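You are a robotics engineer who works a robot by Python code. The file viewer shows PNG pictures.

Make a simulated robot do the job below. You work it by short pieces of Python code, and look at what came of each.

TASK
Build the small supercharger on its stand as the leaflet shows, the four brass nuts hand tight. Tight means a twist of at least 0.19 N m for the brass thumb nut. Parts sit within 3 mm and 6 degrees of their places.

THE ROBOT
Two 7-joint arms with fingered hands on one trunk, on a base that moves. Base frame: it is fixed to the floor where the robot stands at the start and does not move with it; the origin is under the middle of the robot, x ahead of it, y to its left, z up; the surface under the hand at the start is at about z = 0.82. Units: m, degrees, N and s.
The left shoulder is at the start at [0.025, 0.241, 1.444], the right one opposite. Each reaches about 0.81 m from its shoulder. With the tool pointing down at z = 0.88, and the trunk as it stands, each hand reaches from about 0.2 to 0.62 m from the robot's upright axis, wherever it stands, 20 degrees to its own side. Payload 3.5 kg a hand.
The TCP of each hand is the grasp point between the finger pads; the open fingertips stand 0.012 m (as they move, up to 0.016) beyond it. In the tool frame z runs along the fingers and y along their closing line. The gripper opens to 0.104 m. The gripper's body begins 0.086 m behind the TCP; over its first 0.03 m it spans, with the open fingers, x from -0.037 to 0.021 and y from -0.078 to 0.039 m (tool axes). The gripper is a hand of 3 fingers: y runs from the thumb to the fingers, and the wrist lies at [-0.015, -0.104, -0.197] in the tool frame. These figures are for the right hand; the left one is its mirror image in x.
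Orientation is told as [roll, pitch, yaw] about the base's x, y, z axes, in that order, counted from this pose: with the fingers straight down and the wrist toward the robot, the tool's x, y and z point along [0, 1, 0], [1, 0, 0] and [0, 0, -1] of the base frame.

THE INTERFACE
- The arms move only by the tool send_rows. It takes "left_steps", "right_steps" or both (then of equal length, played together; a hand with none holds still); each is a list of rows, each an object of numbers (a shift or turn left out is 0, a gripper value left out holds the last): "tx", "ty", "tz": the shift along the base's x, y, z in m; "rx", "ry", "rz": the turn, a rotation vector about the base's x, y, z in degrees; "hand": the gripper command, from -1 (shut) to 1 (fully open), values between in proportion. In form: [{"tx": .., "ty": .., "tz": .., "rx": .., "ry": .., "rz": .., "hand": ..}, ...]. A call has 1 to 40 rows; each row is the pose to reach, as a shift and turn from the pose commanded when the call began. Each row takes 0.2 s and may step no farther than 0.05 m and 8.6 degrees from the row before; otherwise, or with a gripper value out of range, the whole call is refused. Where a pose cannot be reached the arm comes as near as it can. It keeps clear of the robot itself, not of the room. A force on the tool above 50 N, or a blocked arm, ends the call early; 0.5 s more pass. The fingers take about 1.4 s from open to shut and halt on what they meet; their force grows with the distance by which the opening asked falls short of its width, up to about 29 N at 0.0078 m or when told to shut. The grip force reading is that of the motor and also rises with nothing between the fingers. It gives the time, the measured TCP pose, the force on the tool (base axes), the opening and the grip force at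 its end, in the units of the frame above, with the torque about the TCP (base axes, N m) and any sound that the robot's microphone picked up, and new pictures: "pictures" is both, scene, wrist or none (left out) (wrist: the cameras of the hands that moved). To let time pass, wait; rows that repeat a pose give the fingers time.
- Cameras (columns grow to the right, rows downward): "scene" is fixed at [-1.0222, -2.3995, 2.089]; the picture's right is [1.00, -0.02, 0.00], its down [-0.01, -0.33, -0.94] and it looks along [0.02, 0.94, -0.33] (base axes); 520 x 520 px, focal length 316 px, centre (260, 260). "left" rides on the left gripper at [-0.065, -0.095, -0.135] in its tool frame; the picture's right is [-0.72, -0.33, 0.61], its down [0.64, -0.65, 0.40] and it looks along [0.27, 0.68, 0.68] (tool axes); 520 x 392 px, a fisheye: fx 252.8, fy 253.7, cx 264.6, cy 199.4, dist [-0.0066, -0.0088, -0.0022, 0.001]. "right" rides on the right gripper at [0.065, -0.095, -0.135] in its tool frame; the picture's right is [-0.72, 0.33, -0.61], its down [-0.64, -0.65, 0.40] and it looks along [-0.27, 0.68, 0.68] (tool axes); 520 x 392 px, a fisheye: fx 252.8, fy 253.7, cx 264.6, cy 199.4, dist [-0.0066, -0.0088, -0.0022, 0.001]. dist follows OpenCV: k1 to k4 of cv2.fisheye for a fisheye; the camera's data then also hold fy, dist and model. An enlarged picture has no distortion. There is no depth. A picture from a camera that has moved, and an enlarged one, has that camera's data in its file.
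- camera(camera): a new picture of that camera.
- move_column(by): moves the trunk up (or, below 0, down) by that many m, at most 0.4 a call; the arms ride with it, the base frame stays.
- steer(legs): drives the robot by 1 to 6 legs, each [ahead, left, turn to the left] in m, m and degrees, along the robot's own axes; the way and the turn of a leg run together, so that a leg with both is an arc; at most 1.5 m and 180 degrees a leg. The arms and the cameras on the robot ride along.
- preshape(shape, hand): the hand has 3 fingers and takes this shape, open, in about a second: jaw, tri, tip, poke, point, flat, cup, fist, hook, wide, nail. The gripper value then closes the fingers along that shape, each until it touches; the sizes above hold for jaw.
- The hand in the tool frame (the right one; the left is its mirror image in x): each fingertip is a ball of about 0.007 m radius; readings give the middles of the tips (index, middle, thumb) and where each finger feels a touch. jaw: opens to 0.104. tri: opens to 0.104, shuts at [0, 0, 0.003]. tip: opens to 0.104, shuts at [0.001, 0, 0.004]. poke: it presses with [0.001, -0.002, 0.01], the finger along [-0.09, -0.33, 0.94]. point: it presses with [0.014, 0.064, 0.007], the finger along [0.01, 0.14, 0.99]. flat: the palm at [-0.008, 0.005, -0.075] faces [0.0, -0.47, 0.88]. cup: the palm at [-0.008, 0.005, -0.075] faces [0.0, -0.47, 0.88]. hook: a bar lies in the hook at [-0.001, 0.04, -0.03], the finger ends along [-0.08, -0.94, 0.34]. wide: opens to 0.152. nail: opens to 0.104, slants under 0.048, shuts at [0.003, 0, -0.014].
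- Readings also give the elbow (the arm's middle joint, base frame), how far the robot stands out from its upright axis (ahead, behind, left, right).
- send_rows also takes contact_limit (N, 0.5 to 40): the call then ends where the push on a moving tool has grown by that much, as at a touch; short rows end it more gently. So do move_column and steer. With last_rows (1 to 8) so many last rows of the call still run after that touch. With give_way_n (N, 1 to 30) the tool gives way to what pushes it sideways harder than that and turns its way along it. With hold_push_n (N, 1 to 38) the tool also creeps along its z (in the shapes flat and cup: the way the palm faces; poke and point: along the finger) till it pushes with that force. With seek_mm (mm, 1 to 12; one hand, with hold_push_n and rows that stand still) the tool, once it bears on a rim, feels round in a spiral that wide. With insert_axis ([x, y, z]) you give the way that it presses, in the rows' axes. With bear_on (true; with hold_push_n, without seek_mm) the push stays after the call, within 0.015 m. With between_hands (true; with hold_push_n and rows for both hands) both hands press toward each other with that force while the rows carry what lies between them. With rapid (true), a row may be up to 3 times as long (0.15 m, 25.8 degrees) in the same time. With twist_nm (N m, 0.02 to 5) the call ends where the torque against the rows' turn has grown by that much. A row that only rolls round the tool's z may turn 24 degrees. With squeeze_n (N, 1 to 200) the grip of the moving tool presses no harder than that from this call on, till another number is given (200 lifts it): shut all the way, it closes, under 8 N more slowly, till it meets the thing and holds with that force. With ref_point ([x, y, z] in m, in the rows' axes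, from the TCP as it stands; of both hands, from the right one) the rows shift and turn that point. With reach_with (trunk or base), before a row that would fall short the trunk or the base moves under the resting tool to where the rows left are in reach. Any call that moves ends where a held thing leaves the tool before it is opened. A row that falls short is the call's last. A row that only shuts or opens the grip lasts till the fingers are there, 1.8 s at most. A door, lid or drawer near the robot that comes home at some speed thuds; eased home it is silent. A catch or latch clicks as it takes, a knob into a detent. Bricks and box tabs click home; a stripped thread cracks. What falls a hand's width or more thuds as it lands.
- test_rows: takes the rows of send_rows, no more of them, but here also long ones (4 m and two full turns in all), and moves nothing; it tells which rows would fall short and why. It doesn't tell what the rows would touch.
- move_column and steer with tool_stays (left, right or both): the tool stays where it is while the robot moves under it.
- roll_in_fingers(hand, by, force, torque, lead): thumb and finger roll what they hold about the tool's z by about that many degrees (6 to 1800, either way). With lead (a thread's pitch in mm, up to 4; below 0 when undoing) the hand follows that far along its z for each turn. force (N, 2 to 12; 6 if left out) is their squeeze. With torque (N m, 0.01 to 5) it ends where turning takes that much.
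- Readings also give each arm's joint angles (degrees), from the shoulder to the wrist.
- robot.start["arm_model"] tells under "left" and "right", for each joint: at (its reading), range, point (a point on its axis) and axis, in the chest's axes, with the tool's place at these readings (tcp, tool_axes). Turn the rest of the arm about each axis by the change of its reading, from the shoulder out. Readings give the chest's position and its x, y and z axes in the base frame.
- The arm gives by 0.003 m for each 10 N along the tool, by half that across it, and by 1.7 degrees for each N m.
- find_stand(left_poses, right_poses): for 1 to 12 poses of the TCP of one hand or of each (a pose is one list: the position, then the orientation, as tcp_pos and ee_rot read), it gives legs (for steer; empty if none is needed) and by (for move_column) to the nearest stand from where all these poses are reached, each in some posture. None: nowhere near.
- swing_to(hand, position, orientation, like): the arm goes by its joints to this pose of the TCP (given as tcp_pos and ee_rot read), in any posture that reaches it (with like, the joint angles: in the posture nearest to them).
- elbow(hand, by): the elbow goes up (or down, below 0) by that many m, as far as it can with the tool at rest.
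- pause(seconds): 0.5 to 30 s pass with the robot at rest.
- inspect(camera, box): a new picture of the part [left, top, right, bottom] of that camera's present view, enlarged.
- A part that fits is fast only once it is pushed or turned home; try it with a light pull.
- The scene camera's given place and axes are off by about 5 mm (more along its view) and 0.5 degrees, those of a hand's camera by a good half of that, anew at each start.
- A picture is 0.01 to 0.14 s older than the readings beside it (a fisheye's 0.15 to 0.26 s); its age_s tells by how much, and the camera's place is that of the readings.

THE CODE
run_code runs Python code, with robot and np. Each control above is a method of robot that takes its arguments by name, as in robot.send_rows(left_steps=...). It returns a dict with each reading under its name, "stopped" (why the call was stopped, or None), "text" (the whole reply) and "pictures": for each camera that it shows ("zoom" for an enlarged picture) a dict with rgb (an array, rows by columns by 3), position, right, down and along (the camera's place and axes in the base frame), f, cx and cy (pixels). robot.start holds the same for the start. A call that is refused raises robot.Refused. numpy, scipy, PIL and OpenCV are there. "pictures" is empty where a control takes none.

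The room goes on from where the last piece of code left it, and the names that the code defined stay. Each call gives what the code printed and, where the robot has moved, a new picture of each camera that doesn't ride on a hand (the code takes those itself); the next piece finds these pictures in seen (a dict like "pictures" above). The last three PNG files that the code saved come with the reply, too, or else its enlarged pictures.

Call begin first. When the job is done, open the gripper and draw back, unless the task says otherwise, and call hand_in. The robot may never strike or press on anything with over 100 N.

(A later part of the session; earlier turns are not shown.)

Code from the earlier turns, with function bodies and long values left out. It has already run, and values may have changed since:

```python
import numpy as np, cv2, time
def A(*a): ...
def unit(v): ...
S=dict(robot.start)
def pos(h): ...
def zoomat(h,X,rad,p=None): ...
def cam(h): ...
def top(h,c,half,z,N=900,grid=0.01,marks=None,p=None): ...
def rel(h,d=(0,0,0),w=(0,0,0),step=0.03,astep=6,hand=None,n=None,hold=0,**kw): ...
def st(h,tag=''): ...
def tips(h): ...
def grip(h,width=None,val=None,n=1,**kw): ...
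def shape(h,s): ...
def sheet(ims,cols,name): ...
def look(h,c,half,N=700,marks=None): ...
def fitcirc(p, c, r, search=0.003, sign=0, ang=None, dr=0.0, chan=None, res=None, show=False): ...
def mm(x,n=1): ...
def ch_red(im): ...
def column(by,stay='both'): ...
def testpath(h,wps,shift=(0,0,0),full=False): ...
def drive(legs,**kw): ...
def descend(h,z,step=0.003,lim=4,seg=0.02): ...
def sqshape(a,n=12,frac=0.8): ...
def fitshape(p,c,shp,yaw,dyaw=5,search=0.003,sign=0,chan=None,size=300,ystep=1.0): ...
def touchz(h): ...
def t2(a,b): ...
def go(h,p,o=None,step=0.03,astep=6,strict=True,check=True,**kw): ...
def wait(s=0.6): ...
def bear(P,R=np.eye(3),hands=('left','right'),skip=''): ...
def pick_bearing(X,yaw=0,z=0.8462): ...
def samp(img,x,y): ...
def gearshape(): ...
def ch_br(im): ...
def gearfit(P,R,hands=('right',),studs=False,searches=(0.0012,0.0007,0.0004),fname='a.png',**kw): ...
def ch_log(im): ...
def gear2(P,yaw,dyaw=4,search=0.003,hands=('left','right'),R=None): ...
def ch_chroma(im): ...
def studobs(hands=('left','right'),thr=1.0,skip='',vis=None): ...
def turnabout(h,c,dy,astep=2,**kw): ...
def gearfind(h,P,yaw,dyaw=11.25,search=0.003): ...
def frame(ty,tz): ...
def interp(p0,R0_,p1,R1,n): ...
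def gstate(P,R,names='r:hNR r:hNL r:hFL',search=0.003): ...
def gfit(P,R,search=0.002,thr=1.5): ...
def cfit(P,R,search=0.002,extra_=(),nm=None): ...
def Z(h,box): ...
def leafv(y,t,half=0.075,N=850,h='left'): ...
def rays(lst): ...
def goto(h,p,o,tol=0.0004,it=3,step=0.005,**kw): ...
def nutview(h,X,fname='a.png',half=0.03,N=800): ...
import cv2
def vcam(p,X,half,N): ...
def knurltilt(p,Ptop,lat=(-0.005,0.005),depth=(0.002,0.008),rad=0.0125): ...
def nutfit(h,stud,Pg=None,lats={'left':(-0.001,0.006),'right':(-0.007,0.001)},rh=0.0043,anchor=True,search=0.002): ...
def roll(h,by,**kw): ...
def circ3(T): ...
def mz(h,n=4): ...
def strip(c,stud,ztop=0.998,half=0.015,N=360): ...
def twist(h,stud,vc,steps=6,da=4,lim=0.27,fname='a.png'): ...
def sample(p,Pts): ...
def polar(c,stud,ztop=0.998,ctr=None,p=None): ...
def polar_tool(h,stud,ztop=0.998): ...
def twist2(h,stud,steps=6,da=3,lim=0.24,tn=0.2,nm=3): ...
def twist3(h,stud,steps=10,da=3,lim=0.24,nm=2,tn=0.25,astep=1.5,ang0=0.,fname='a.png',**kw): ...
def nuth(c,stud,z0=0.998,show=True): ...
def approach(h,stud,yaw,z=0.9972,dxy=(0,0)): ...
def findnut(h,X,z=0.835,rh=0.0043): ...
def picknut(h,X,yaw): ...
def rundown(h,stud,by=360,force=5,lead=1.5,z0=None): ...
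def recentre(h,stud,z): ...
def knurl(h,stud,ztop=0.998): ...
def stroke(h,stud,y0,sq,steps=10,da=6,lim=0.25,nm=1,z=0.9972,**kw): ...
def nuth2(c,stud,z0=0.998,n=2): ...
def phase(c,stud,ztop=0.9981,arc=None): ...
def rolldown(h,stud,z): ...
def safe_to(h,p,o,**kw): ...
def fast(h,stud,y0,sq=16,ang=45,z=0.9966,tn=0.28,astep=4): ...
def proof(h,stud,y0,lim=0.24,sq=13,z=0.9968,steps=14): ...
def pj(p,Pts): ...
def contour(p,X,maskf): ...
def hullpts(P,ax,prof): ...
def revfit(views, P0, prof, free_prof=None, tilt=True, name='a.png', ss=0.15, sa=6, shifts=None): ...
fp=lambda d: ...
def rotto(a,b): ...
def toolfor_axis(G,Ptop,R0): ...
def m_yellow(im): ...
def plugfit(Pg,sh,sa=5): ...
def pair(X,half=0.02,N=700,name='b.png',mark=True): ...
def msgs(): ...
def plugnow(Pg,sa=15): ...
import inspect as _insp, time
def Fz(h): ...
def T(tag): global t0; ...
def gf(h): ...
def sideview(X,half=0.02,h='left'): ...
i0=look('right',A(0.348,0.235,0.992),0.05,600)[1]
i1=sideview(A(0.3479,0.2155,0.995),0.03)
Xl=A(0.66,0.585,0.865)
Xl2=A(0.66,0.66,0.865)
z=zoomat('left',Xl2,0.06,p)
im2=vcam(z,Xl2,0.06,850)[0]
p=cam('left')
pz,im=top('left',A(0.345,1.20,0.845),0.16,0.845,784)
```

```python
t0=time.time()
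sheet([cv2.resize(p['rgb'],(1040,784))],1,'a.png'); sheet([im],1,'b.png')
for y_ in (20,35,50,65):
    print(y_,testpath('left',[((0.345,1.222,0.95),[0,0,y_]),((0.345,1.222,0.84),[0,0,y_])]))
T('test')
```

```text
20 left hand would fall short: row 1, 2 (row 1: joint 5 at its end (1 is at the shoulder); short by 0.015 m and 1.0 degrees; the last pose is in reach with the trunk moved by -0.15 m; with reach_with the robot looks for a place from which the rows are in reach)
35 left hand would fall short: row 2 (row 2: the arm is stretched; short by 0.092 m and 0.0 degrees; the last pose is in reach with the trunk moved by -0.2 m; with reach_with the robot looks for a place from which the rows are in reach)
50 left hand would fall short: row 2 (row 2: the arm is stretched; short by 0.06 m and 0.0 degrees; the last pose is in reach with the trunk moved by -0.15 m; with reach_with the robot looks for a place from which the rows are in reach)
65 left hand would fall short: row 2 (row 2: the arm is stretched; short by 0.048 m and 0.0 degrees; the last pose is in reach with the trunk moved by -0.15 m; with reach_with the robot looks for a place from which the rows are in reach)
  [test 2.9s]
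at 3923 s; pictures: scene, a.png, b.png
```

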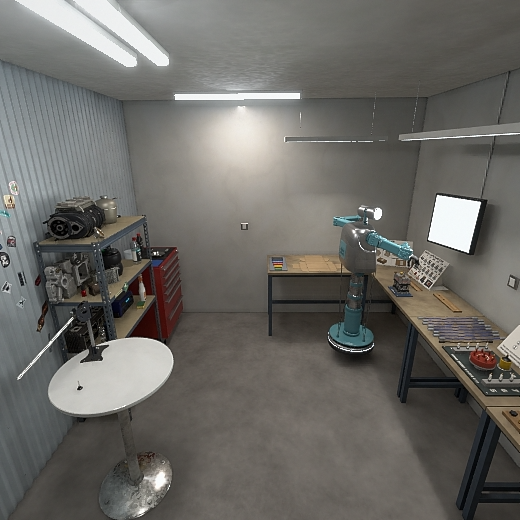

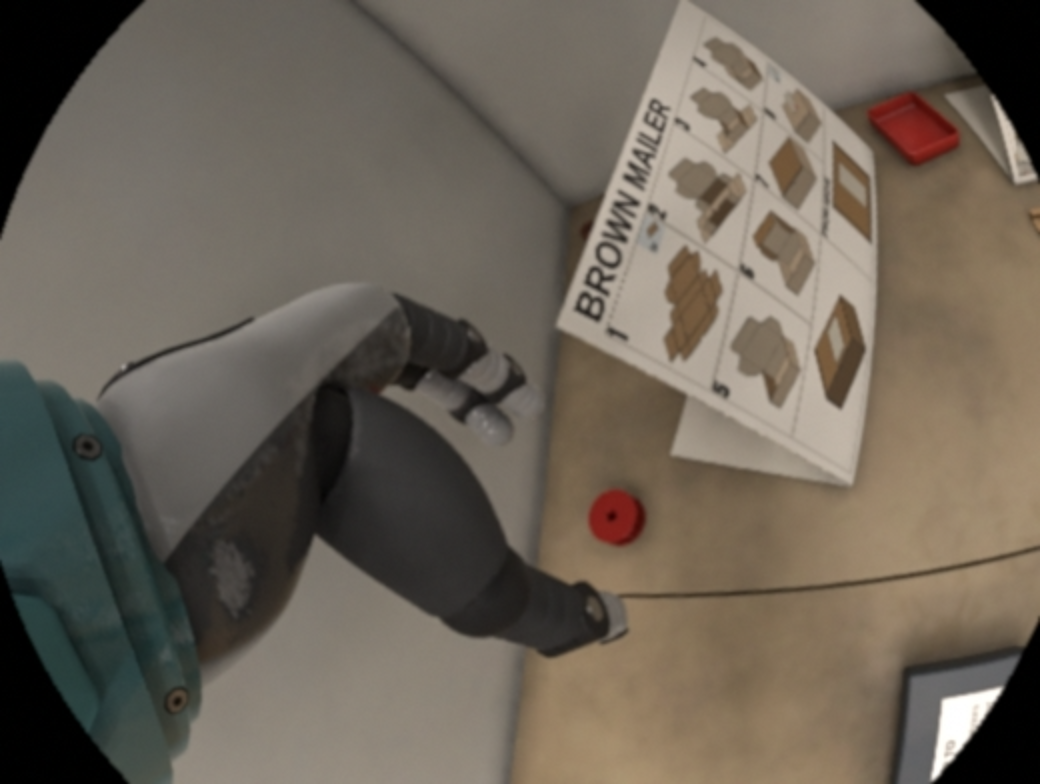

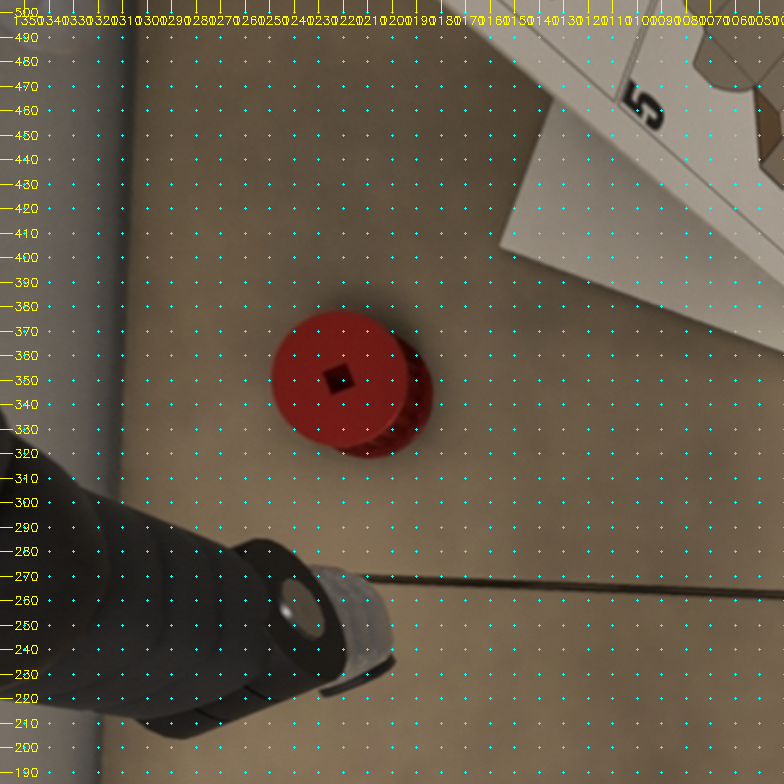

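```python
t0=time.time()
def fishray(p,u,v):
    K=np.array([[252.8,0,264.6],[0,253.7,199.4],[0,0,1.]]); D=np.array([-0.0066,-0.0088,-0.0022,0.001])
    q=cv2.fisheye.undistortPoints(np.array([[[u,v]]],float),K,D)[0,0]
    return np.array(p['position']),unit(q[0]*np.array(p['right'])+q[1]*np.array(p['down'])+np.array(p['along']))
def onz(p,u,v,z):
    o_,d_=fishray(p,u,v); return o_+d_*(z-o_[2])/d_[2]
print('corner top',mm(onz(p,278.5,162.5,1.09)),'bottom',mm(onz(p,426.5,242.5,0.82)),'prop',mm(onz(p,336,227.5,0.82)),'botR',mm(onz(p,437,77,0.82)))
pL0=p
go('right',(0.42,0.10,1.07),[0,0,0])
go('left',(0.27,1.08,1.12),[0,0,35])
drive([[0,0.02,0]],tool_stays='both')
column(-0.125); st('left'); st('right'); print(S['left_elbow'],S['right_elbow'],S['stands out']); T('col')
for y_ in (25,32,40,50):
    print(y_,testpath('left',[((0.30,1.18,1.08),[0,0,y_]),((0.35,1.222,0.95),[0,0,y_]),((0.35,1.222,0.84),[0,0,y_])]))
wait(0.5); p=cam('left'); sheet([cv2.resize(p['rgb'],(1040,784))],1,'a.png')
T('test')
```

```text
corner top [395.4, 1122.5, 1090.0] bottom [349.4, 984.5, 820.0] prop [414.8, 1165.0, 820.0] botR [742.8, 837.3, 820.0]
base [-0.0086, 0.4578, 1.0] None
   > stops so far: 1, the hardest at 61 N
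   > stops so far: 1, the hardest at 61 N
chest [0.0366, 0.4541, 1.2185]
 left t=3928.6 p [270.6, 1079.6, 1118.9] cmd [270.6, 1079.6, 1118.9] rpy [-0.3, -0.2, 35.2] F [-0.2, 0.7, 0.4] M [0.0, 0.0, -0.02] w 0.0758 gf 0.0 
 right t=3928.6 p [421.2, 101.1, 1070.4] cmd [421.2, 101.1, 1070.4] rpy [0.2, -0.1, 0.0] F [0.6, -0.5, -1.0] M [-0.02, 0.0, 0.05] w 0.0323 gf 0.2 
[-0.0798, 0.9664, 1.2308] [0.0971, -0.0868, 1.2202] [0.482, 0.24, 0.676, 0.607]
  [col 6.8s]
25 every row is in reach
32 every row is in reach
40 every row is in reach
50 every row is in reach
  [test 3.6s]
at 3929 s; pictures: scene, a.png
```

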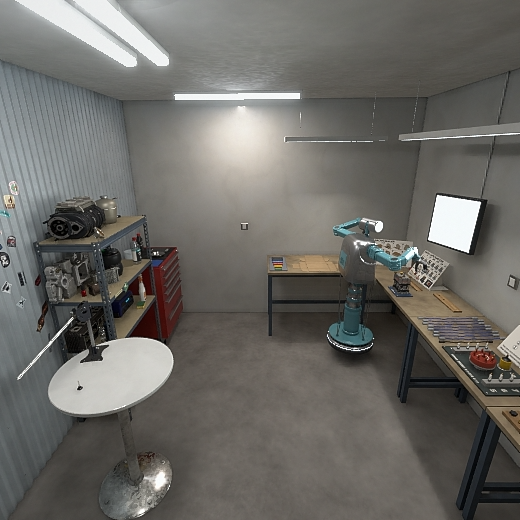

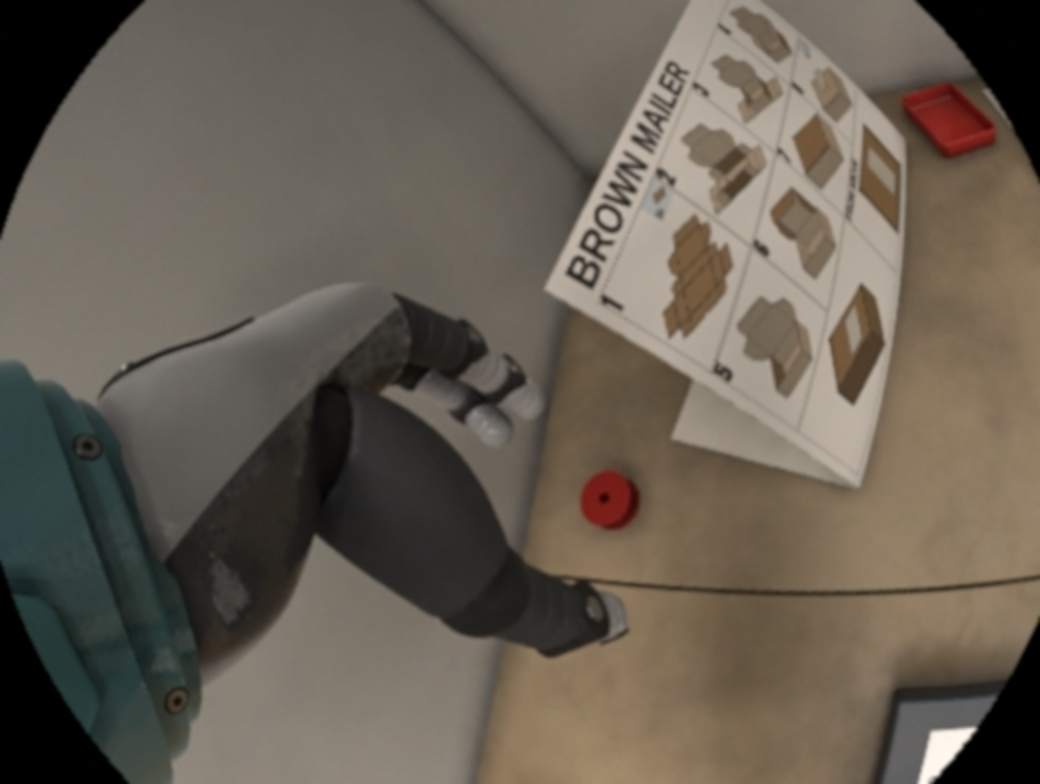

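```python
t0=time.time()
o=[0,0,25]
go('left',(0.28,1.18,1.07),o,step=0.02); go('left',(0.32,1.218,0.96),o,step=0.02); wait(0.5); st('left'); print(S['left_elbow'])
X=A(0.350,1.222,0.844)
pa=zoomat('left',X-A(0,0,0.01),0.045)
go('left',(0.349,1.221,0.885),o,step=0.012); wait(0.6); st('left'); tips('left'); print(S['left_elbow'], S['left_joint angles'])
pb=zoomat('left',X-A(0,0,0.01),0.045); T('move')
out=[];ims=[]
for p_ in (pa,pb):
    r1=fitcirc(p_,X,0.028,search=0.006,chan=ch_red); r2=fitshape(p_,X,sqshape(0.0055),19,10,0.006)
    print('circ',mm(r1[0]),r1[1],round(r1[2],1),'sq',mm(r2[0]),r2[1:3]); out.append((np.array(p_['position']),r2[0])); ims+= [cv2.resize(r1[3],(440,440)),cv2.resize(r2[-1],(440,440))]
print(rays(out))
sheet(ims,4,'b.png'); sheet([pa['rgb'],pb['rgb']],2,'a.png')
```

```text
left t=3933.0 p [319.2, 1217.0, 960.4] cmd [319.7, 1217.7, 960.0] rpy [0.1, 0.0, 25.0] F [0.0, -0.5, -0.4] M [-0.02, -0.02, -0.01] w 0.0758 gf 0.0 
[0.021, 0.9983, 1.2082]
 left t=3935.3 p [349.7, 1220.3, 885.3] cmd [349.2, 1220.8, 885.0] rpy [0.1, 0.0, 25.0] F [1.1, 0.6, 0.0] M [0.01, -0.01, 0.05] w 0.0758 gf 0.2 
   tips [[-7.7, 45.3, 3.9], [9.1, 44.1, 4.3], [0.2, -44.9, 3.4]]
[0.0786, 0.9974, 1.1941] [89.0, 89.3, -115.7, 52.9, 132.6, -29.6, -32.4]
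  [move 13.3s]
circ [350.9, 1223.0, 844.0] 0.028 3.3 sq [351.1, 1223.3, 844.0] (np.float64(21.4), np.float64(1.4900750832727037))
circ [351.6, 1223.2, 844.0] 0.028 3.1 sq [351.9, 1223.2, 844.0] (np.float64(21.4), np.float64(1.4308264000114044))
(array([0.35213702, 1.22415641, 0.8421382 ]), [0.37, 0.37])
at 3935 s; pictures: scene, b.png, a.png
```

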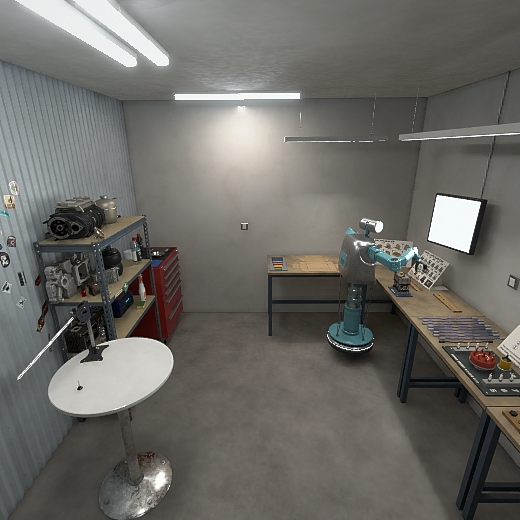

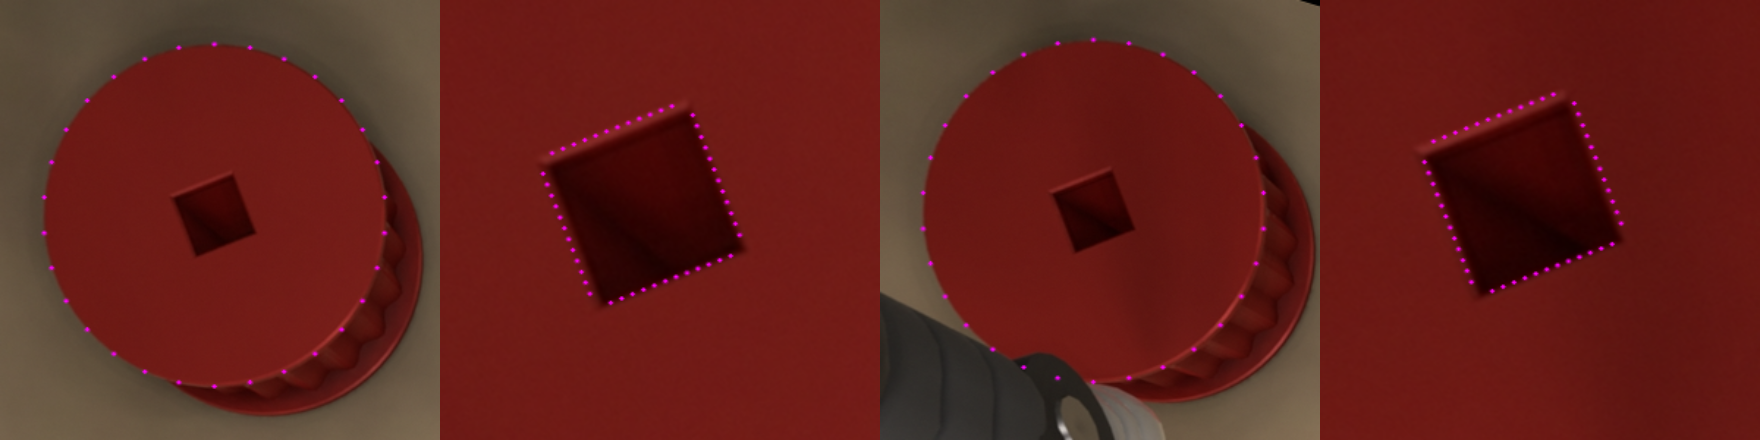

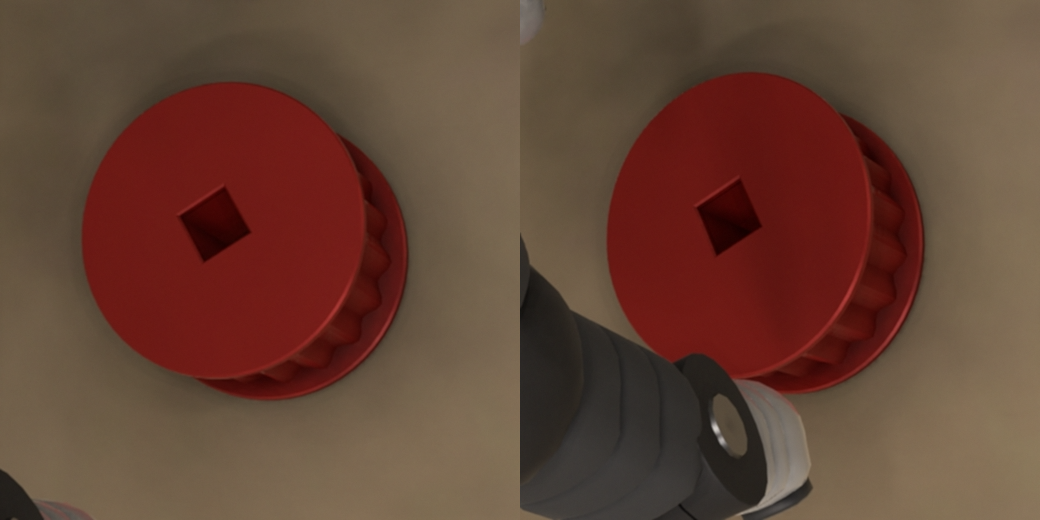

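```python
t0=time.time()
o=[0,0,25]
go('left',(0.3522,1.2240,0.856),o,step=0.008); wait(0.4); st('left')
e=A(0.3525,1.2239,0)-pos('left'); e[2]=0.8380-pos('left')[2]; e[:2]*=0.6
rel('left',e,step=0.004,contact_limit=3); st('left'); T('down')
grip('left',0.058,n=2,squeeze_n=8); grip('left',0.038,n=4,squeeze_n=8); st('left'); tips('left'); print(touchz('left')); T('grip')
rel('left',[0,0,0.024],step=0.006); wait(1.0); st('left'); tips('left'); print(touchz('left')); T('lift')
X=pos('left')+A(0.0,0,0.0055)
p=zoomat('left',X-A(0,0,0.008),0.05)
r2=fitshape(p,X,sqshape(0.0055),21,8,0.005); print(mm(r2[0]), r2[1:3], mm(r2[0]-pos('left')))
sheet([p['rgb'],cv2.resize(r2[-1],(520,520))],2,'a.png')
```

```text
left t=3937.1 p [351.5, 1223.5, 855.4] cmd [352.1, 1223.9, 855.9] rpy [0.1, 0.0, 25.0] F [-0.5, -0.1, 0.8] M [0.0, 0.0, 0.03] w 0.0758 gf 0.1 
 left t=3938.6 p [352.4, 1222.8, 838.7] cmd [352.7, 1223.9, 838.5] rpy [0.1, 0.0, 25.0] F [0.2, 0.2, 0.1] M [0.02, 0.01, 0.0] w 0.0758 gf 0.0 
  [down 3.4s]
 left t=3941.3 p [352.7, 1222.7, 838.6] cmd [352.7, 1223.9, 838.5] rpy [0.1, 0.0, 25.0] F [-0.6, -0.3, 0.1] M [0.01, -0.05, 0.01] w 0.0443 gf 8.4 
   tips [[-8.7, 27.9, 4.2], [9.2, 28.9, 3.2], [0.6, -30.5, 2.5]]
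[[-0.0074  0.0251  0.0004]
 [ 0.0074  0.0244  0.0029]
 [-0.0009 -0.0275 -0.003 ]]
  [grip 3.4s]
 left t=3943.6 p [353.4, 1221.5, 863.2] cmd [352.8, 1223.6, 862.6] rpy [0.1, 0.0, 25.0] F [0.0, 0.6, -1.0] M [0.03, 0.0, 0.0] w 0.0442 gf 8.3 
   tips [[-8.7, 27.9, 4.2], [9.4, 28.1, 3.8], [0.6, -30.5, 2.5]]
[[-0.0071  0.0245  0.0016]
 [ 0.007   0.0237  0.003 ]
 [-0.0008 -0.0268 -0.002 ]]
  [lift 2.9s]
[353.0, 1223.5, 868.7] (np.float64(23.4), np.float64(1.2850509403320325)) [-0.4, 2.0, 5.5]
at 3944 s; pictures: scene, a.png
```

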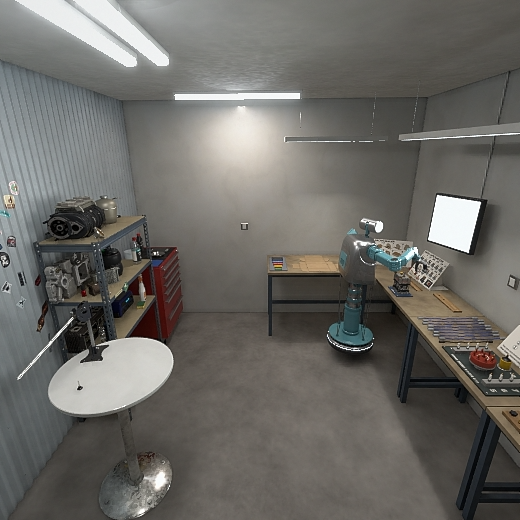

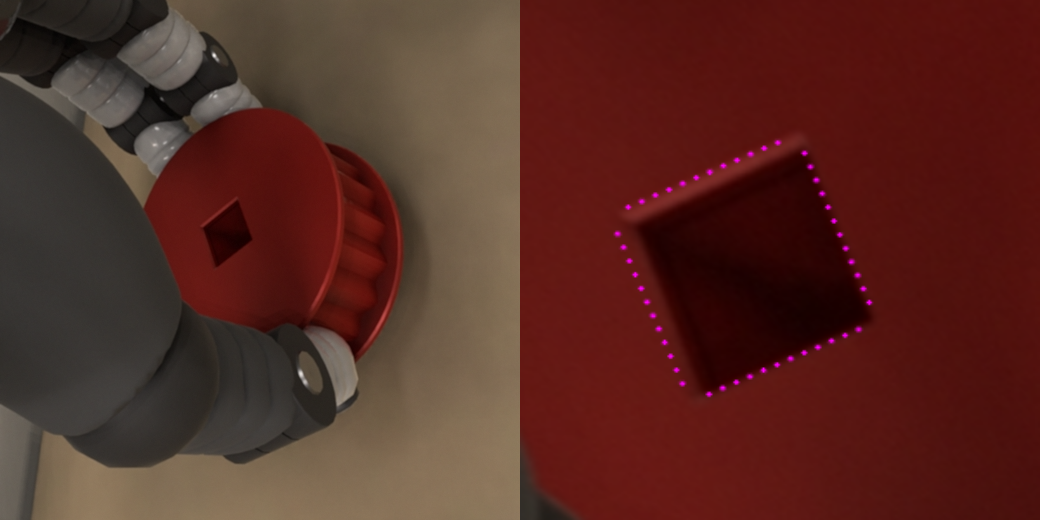

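```python
t0=time.time()
o=[0,0,25]
go('left',(0.32,1.218,0.96),o,step=0.015); go('left',(0.275,1.18,1.07),o,step=0.02); go('left',(0.265,1.08,1.13),o,step=0.02); st('left')
column(0.09); go('left',(0.30,0.92,1.15),[0,0,20],step=0.025); column(0.09); st('left'); T('out')
go('left',(0.38,0.70,1.13),[0,0,5],step=0.025); st('left'); st('right')
drive([[0.006,-0.35,-1.0]]); st('left'); st('right'); T('drive')
print(testpath('left',[((0.348,0.215,1.09),[0,0,2]),((0.348,0.215,1.01),[0,0,2])]))
print(testpath('right',[((0.45,0.0,1.0),[0,0,40]),((0.45,0.02,0.95),[0,0,80])]))
print(S['chest position'],S['left_elbow'],S['right_elbow'])
```

```text
left t=3948.8 p [264.7, 1079.4, 1129.3] cmd [265.0, 1079.9, 1129.9] rpy [0.0, 0.2, 25.1] F [-0.3, -0.6, -1.6] M [0.02, 0.0, -0.01] w 0.0438 gf 8.2 
   > left_touch: [[-0.0074, 0.0248, 0.0012], [0.0073, 0.0238, 0.0024], [-0.0008, -0.0259, -0.0018]]
   > stops so far: 1, the hardest at 61 N
chest [0.0178, 0.4538, 1.3023]
   > left_touch: [[-0.007, 0.0245, 0.001], [0.0067, 0.0238, 0.0027], [-0.0009, -0.0255, -0.0018]]
   > stops so far: 1, the hardest at 61 N
chest [0.0045, 0.4556, 1.3941]
 left t=3954.7 p [301.1, 918.5, 1152.3] cmd [301.1, 918.5, 1152.3] rpy [0.2, 0.0, 19.7] F [0.1, 0.2, -0.7] M [0.0, -0.04, 0.02] w 0.0439 gf 8.2 
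  [out 14.6s]
 left t=3957.1 p [381.3, 698.5, 1129.5] cmd [380.6, 699.2, 1129.8] rpy [-0.1, -0.1, 5.3] F [-0.8, 0.1, -1.2] M [-0.01, 0.01, -0.01] w 0.0438 gf 7.3 
 right t=3957.1 p [421.9, 101.5, 1068.7] cmd [422.3, 101.7, 1068.4] rpy [0.2, 0.0, 0.0] F [-0.3, 0.8, 0.1] M [0.03, -0.01, -0.02] w 0.0323 gf 0.2 
base [0.0035, 0.1131, 0.1] None
   > left_touch: [[-0.0062, 0.0244, 0.0007], [0.0063, 0.0231, 0.0016], [-0.0016, -0.0259, -0.0007]]
   > stops so far: 1, the hardest at 61 N
 left t=3959.7 p [391.2, 348.8, 1130.1] cmd [391.2, 348.8, 1130.1] rpy [0.1, -0.1, 4.3] F [0.1, 0.7, -0.2] M [-0.03, 0.0, -0.01] w 0.0442 gf 8.0 
 right t=3959.7 p [423.7, -250.9, 1069.7] cmd [423.7, -250.9, 1069.7] rpy [0.2, -0.1, -0.9] F [-0.1, 0.0, -0.9] M [0.01, -0.04, -0.01] w 0.0323 gf 0.1 
  [drive 8.0s]
every row is in reach
every row is in reach
[0.0123, 0.1101, 1.3951] [0.1805, 0.6137, 1.3577] [0.107, -0.4227, 1.3648]
at 3960 s; pictures: scene
```

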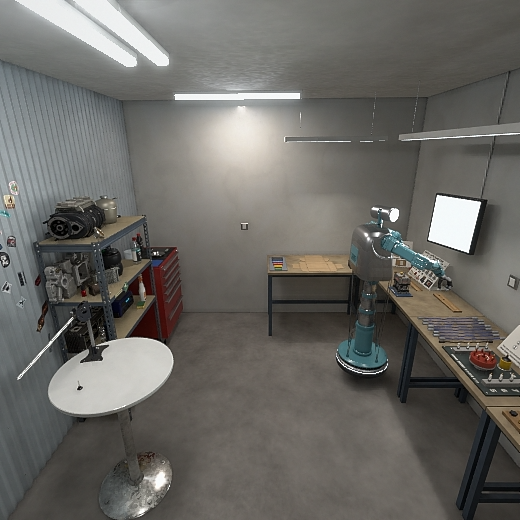

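```python
t0=time.time()
go('right',(0.45,-0.10,1.02),[0,0,40]); go('right',(0.45,0.01,0.95),[0,0,80]); st('right')
go('left',(0.385,0.245,1.075),[0,0,1],step=0.015); wait(0.6); st('left'); T('move')
XS=A(0.3479,0.2155,1.0282)
pl=zoomat('left',XS,0.014); rs=fitshape(pl,XS,sqshape(0.0047),-1.5,10,0.003); print('shaft L',mm(rs[0]),rs[1:3])
X=pos('left')+A(0,0,0.0055)
def m_red(im):
    f=cv2.GaussianBlur(im.astype(np.float32),(0,0),1.0); return (f[...,0]-np.maximum(f[...,1],f[...,2]))/(f.sum(-1)+1)-0.27
p1=zoomat('left',X-A(0,0,0.01),0.042); r2=fitshape(p1,X,sqshape(0.0055),-1,8,0.005); print('hole',mm(r2[0]), r2[1:3], mm(r2[0]-pos('left')))
r1=fitcirc(p1,X,0.028,search=0.005,chan=ch_red); print('circ',mm(r1[0]),r1[2])
sv=sideview(X-A(0,0,0.012),0.04,'right'); sv2=sideview(XS,0.02,'right'); print(mm(X-A(0,0,0.012)))
sheet([cv2.resize(rs[-1],(450,450)),cv2.resize(r2[-1],(450,450)),cv2.resize(r1[3],(450,450))],3,'b.png'); sheet([sv,sv2],2,'a.png'); T('look')
```

```text
right t=3963.3 p [451.0, 10.5, 948.4] cmd [450.3, 10.2, 949.5] rpy [0.3, 0.2, 80.0] F [0.2, 0.6, 0.4] M [-0.01, 0.02, 0.01] w 0.0323 gf 0.1 
 left t=3965.9 p [385.4, 246.2, 1074.8] cmd [385.2, 245.5, 1074.8] rpy [-0.4, 0.0, 1.0] F [0.2, -0.2, -0.8] M [0.04, 0.01, -0.08] w 0.0441 gf 8.2 
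  [move 9.2s]
shaft L [348.3, 216.7, 1028.2] (np.float64(-1.1), np.float64(2.3825912137905845))
hole [386.8, 246.7, 1080.3] (np.float64(-0.20000000000000018), np.float64(1.0490727337962968)) [1.4, 0.5, 5.5]
circ [385.2, 244.5, 1080.3] 1.302227352949175
[385.4, 246.2, 1068.3]
  [look 15.8s]
at 3966 s; pictures: scene, b.png, a.png
```

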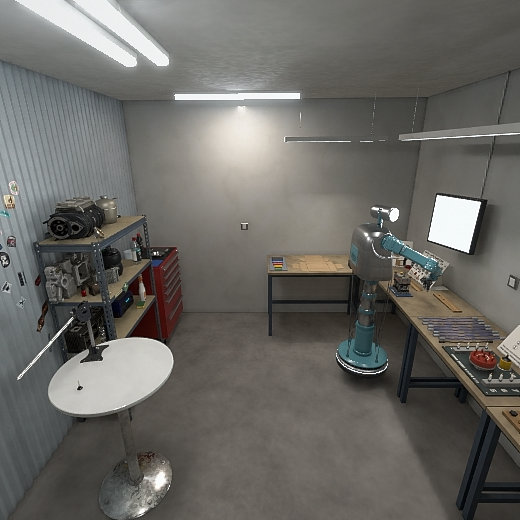

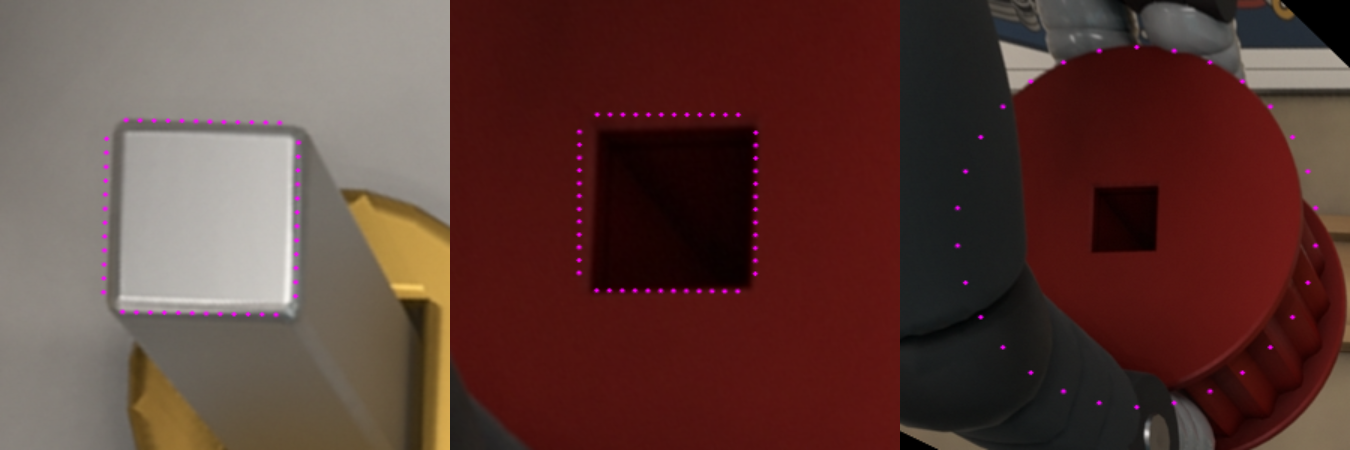

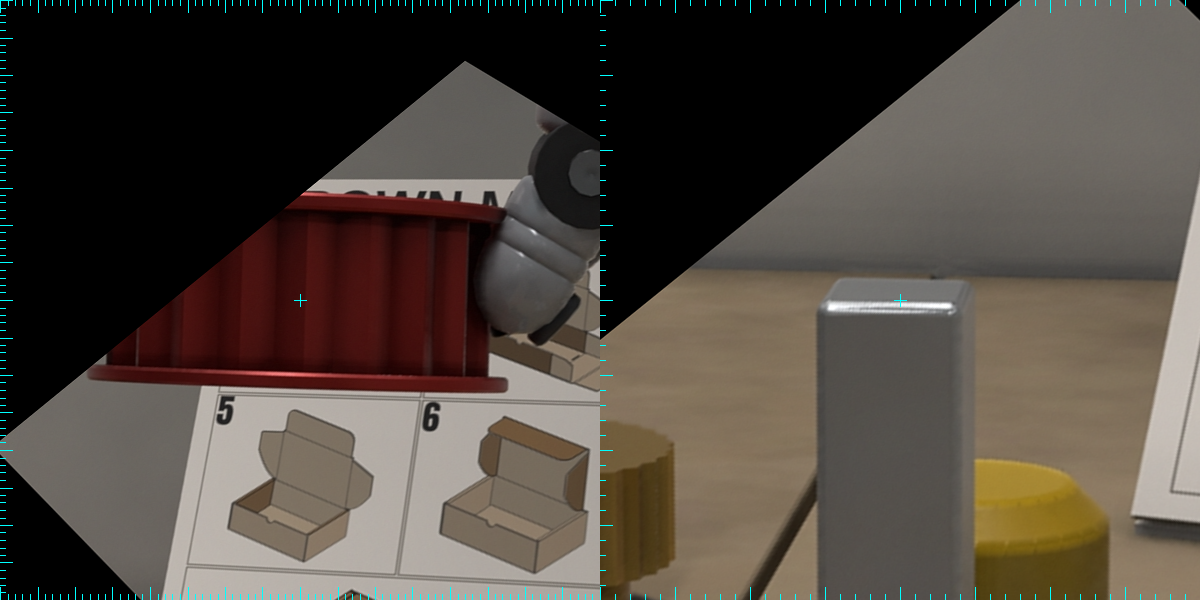

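```python
t0=time.time()
oP=[3.5,-1.6,0.5]
go('left',(0.3476,0.2167,1.066),oP,step=0.012,astep=2); goto('left',(0.3476,0.2167,1.0525),oP,it=1,step=0.004); T('move')
PUL=[(0.028,0.0),(0.028,-0.024)]
def pulnow(Pg,name='b.png'):
    vs=[]
    for c in ('left','right'):
        p=zoomat(c,Pg-A(0,0,0.012),0.04); vs.append((p,contour(p,None,m_red)))
    P,ax,_=revfit(vs,Pg,PUL,sa=15,name=name); return P,ax,vs
X=pos('left')+A(0.0005,0,0.0058)
P,ax,vs=pulnow(X); print('bottom',mm(P-ax*0.024))
r2=fitshape(vs[0][0],A(X[0],X[1],P[2]),sqshape(0.0053),-1,8,0.004); print('hole',mm(r2[0]), r2[1:3], mm(r2[0]-pos('left')))
sheet([sideview(A(0.3479,0.2155,1.036),0.035,'right'),cv2.resize(r2[-1],(600,600))],2,'a.png'); T('look')
```

```text
left t=3970.2 p [348.6, 218.2, 1053.0] cmd [347.5, 217.8, 1053.0] rpy [3.4, -1.7, 0.5] F [-0.2, -0.4, -2.1] M [0.0, 0.01, 0.01] w 0.0431 gf 8.3 
  [move 5.9s]
top [349.0, 220.9, 1057.3] tilt [0.3 5.1] median res 1.08 
bottom [348.9, 218.7, 1033.4]
hole [349.6, 219.9, 1057.3] (np.float64(-3.0), np.float64(1.709237535187671)) [1.0, 1.7, 4.3]
  [look 12.5s]
at 3970 s; pictures: scene, b.png, a.png
```

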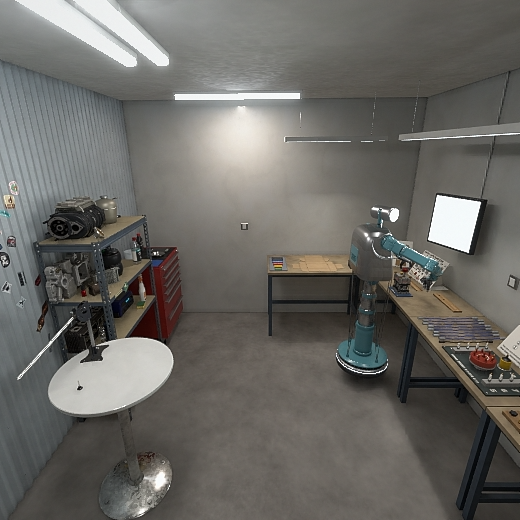

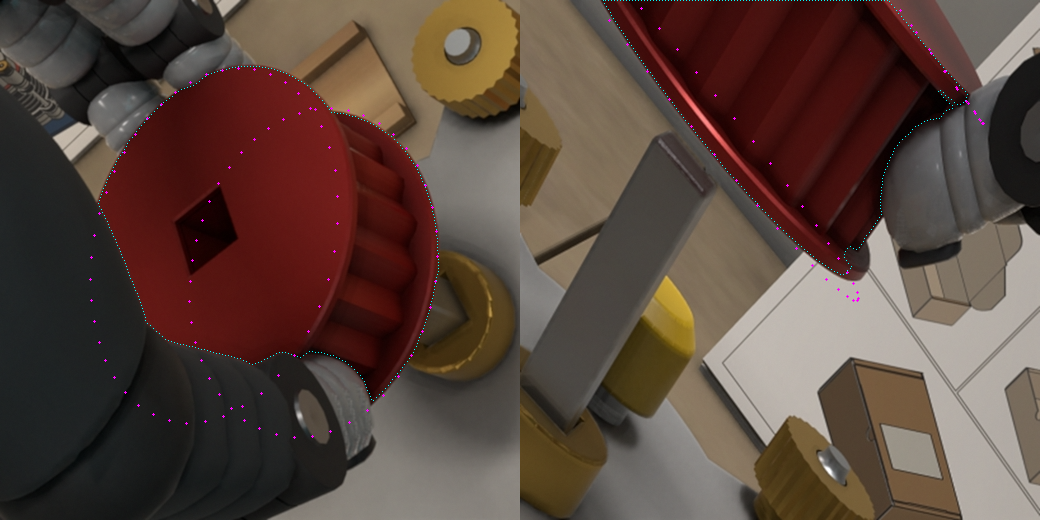

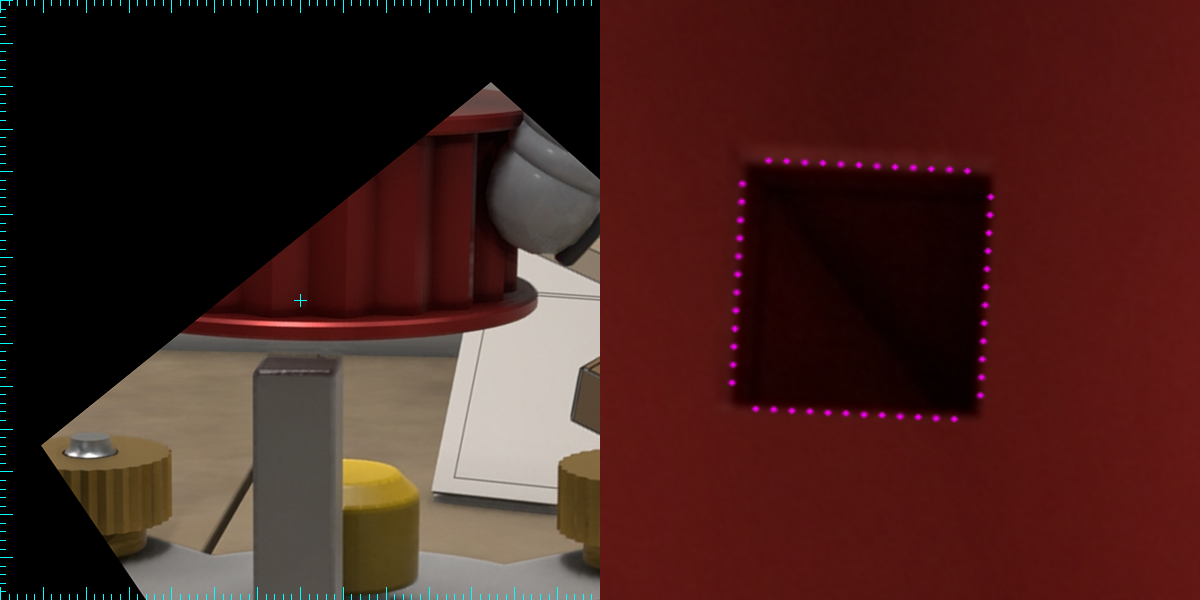

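```python
t0=time.time()
go('right',(0.40,0.02,0.955),[0,0,102],step=0.02); st('right')
rel('left',[0,-0.0019,-0.002],w=(0,0,1.0),n=2); wait(0.6); st('left'); T('move')
def contour2(p,maskf):
    c=contour(p,None,maskf); h_=cv2.convexHull(c.astype(np.float32))
    d=np.array([cv2.pointPolygonTest(h_,(float(a),float(b)),True) for a,b in c]); n=p['rgb'].shape
    return c[(d<1.5)&(c[:,0]>3)&(c[:,1]>3)&(c[:,0]<n[1]-4)&(c[:,1]<n[0]-4)]
def m_red(im):
    f=cv2.GaussianBlur(im.astype(np.float32),(0,0),1.0); return (f[...,0]-f[...,1])/(f.sum(-1)+1)-0.16
def pulnow(Pg,name='b.png'):
    vs=[]
    for c in ('left','right'):
        p=zoomat(c,Pg-A(0,0,0.012),0.04); vs.append((p,contour2(p,m_red)))
    P,ax,_=revfit(vs,Pg,PUL,sa=15,name=name); return P,ax,vs
X=pos('left')+A(0.0005,0,0.0058)
P,ax,vs=pulnow(X); print('bottom',mm(P-ax*0.024))
r2=fitshape(vs[0][0],A(X[0],X[1],P[2]),sqshape(0.0053),-1,8,0.004); print('hole',mm(r2[0]), r2[1:3], mm(r2[0]-pos('left')), 'cam',mm(np.array(vs[0][0]['position'])), mm(np.array(vs[1][0]['position'])))
sheet([sideview(A(0.3479,0.2155,1.036),0.035,'right'),cv2.resize(r2[-1],(600,600))],2,'a.png'); T('look')
```

```text
right t=3971.5 p [399.0, 19.7, 953.8] cmd [399.8, 19.9, 954.7] rpy [-0.3, -0.1, 102.0] F [-0.4, -0.1, -0.7] M [0.04, -0.02, -0.03] w 0.0323 gf 0.2 
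 left t=3973.0 p [346.9, 214.5, 1050.2] cmd [347.5, 215.9, 1051.0] rpy [3.8, -1.7, 1.6] F [-0.4, 0.2, -1.9] M [-0.02, -0.01, 0.01] w 0.043 gf 8.2 
  [move 3.9s]
top [348.0, 217.8, 1055.1] tilt [1.  4.4] median res 0.25 
bottom [347.6, 215.9, 1031.1]
hole [347.8, 216.6, 1055.1] (np.float64(-0.20000000000000018), np.float64(1.6670646501031152)) [0.9, 2.1, 4.9] cam [253.7, 140.8, 1177.3] [354.2, -87.2, 1088.0]
  [look 12.3s]
at 3973 s; pictures: scene, b.png, a.png
```

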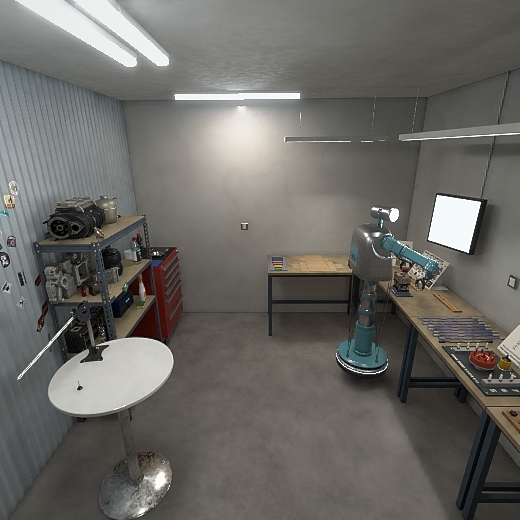

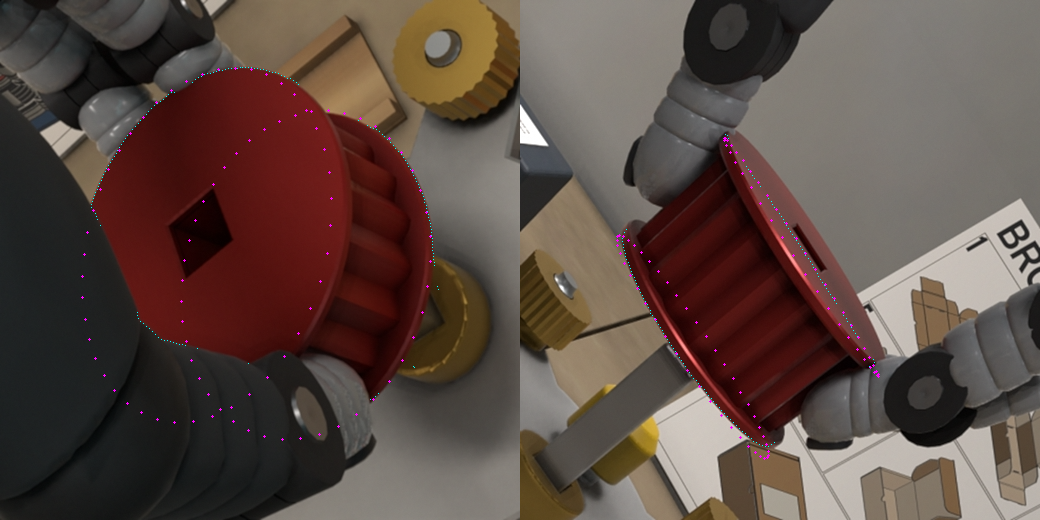

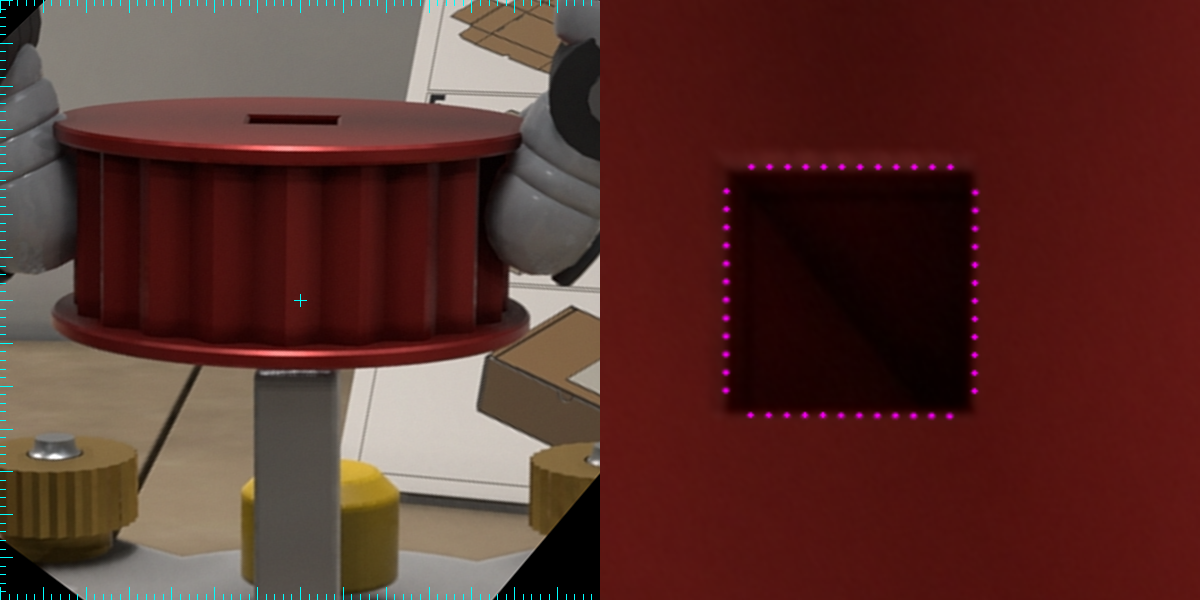

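```python
t0=time.time()
rel('left',[0.0004,0.0002,-0.003],w=(0,-0.5,-0.6),n=3); wait(0.4); st('left')
i0=sideview(A(0.3479,0.2155,1.036),0.035,'right')
rel('left',[0,0,-0.0065],step=0.0012,contact_limit=2); st('left'); T('down')
sheet([i0,sideview(A(0.3479,0.2155,1.036),0.035,'right')],2,'a.png'); T('look')
```

```text
left t=3974.3 p [349.0, 216.2, 1046.6] cmd [347.9, 216.1, 1048.0] rpy [3.7, -2.3, 1.3] F [-0.3, 0.1, -1.5] M [-0.03, 0.0, -0.01] w 0.043 gf 7.6 
 left t=3976.0 p [347.4, 215.6, 1041.4] cmd [347.9, 216.1, 1041.5] rpy [3.7, -2.3, 1.2] F [-0.7, -0.6, -1.4] M [0.03, 0.02, 0.03] w 0.0436 gf 7.8 
  [down 20.5s]
  [look 4.2s]
at 3976 s; pictures: scene, a.png
```

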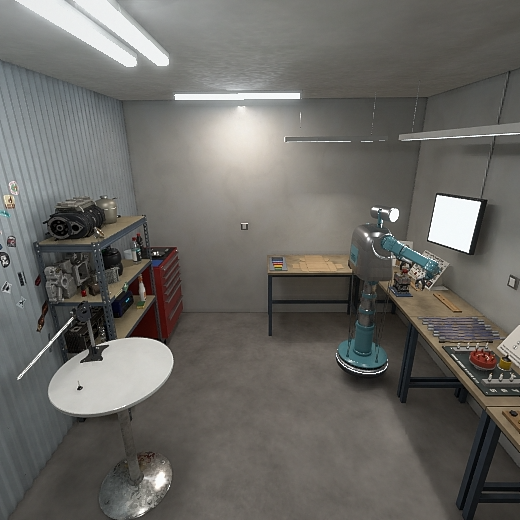

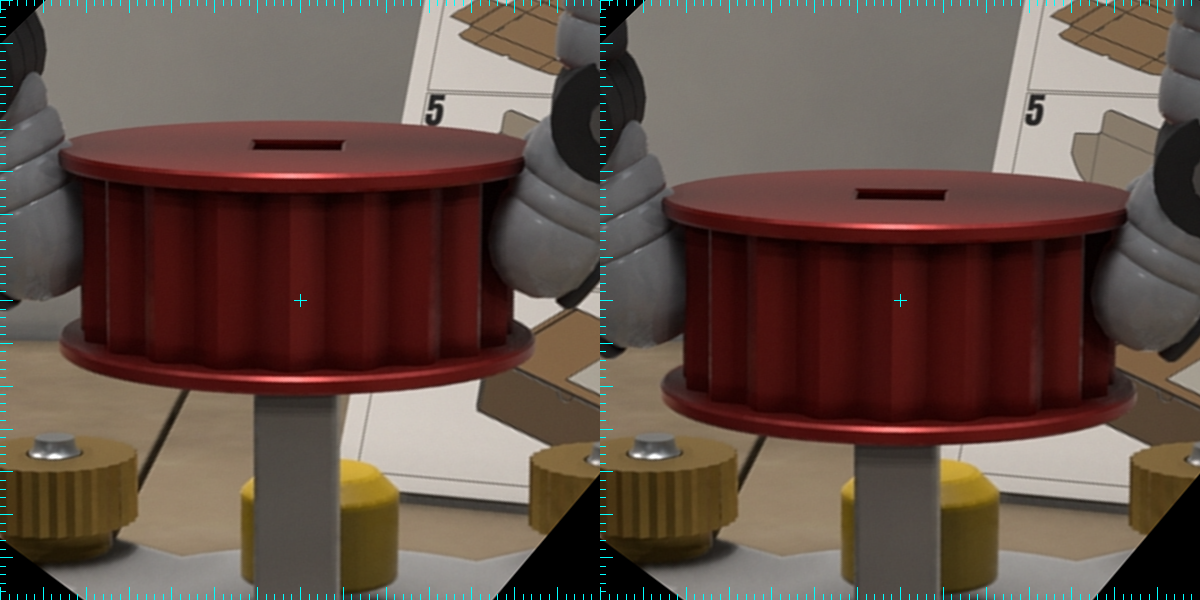

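```python
t0=time.time()
ok=descend('left',1.014,step=0.003,lim=3,seg=0.028); T('down')
if ok: ok=descend('left',1.008,step=0.0012,lim=2.5,seg=0.018); T('down2')
tips('left'); print(touchz('left'))
sheet([sideview(A(0.3479,0.2155,1.005),0.045,'right')],1,'a.png'); T('look')
```

```text
left t=3978.4 p [348.2, 215.8, 1015.5] cmd [348.0, 216.0, 1014.3] rpy [3.7, -2.4, 1.3] F [0.7, -1.1, -1.4] M [-0.02, -0.02, 0.02] w 0.0431 gf 8.0 
 left t=3978.8 p [348.2, 215.8, 1015.3] cmd [348.0, 216.0, 1014.0] rpy [3.7, -2.4, 1.2] F [-0.5, 0.8, -1.4] M [0.0, -0.02, 0.0] w 0.0431 gf 8.0 
  [down 16.4s]
 left t=3980.6 p [348.8, 214.4, 1010.0] cmd [348.8, 214.4, 1010.0] rpy [3.7, -2.4, 1.2] F [-1.1, 0.7, 1.0] M [0.0, 0.0, 0.0] w 0.0436 gf 7.8 STOP:stopped in row 6 (left hand): the force on the tool changed by as much as was asked; the commanded pose now lies on the row's line, as far along as the tool got
  [down2 17.6s]
   tips [[-8.2, 27.6, 4.3], [8.0, 27.4, 4.2], [-1.8, -31.4, 1.0]]
[[-0.0075  0.0245  0.0012]
 [ 0.0077  0.0226  0.0027]
 [-0.0016 -0.0257  0.0001]]
  [look 4.2s]
at 3981 s; pictures: scene, a.png
```

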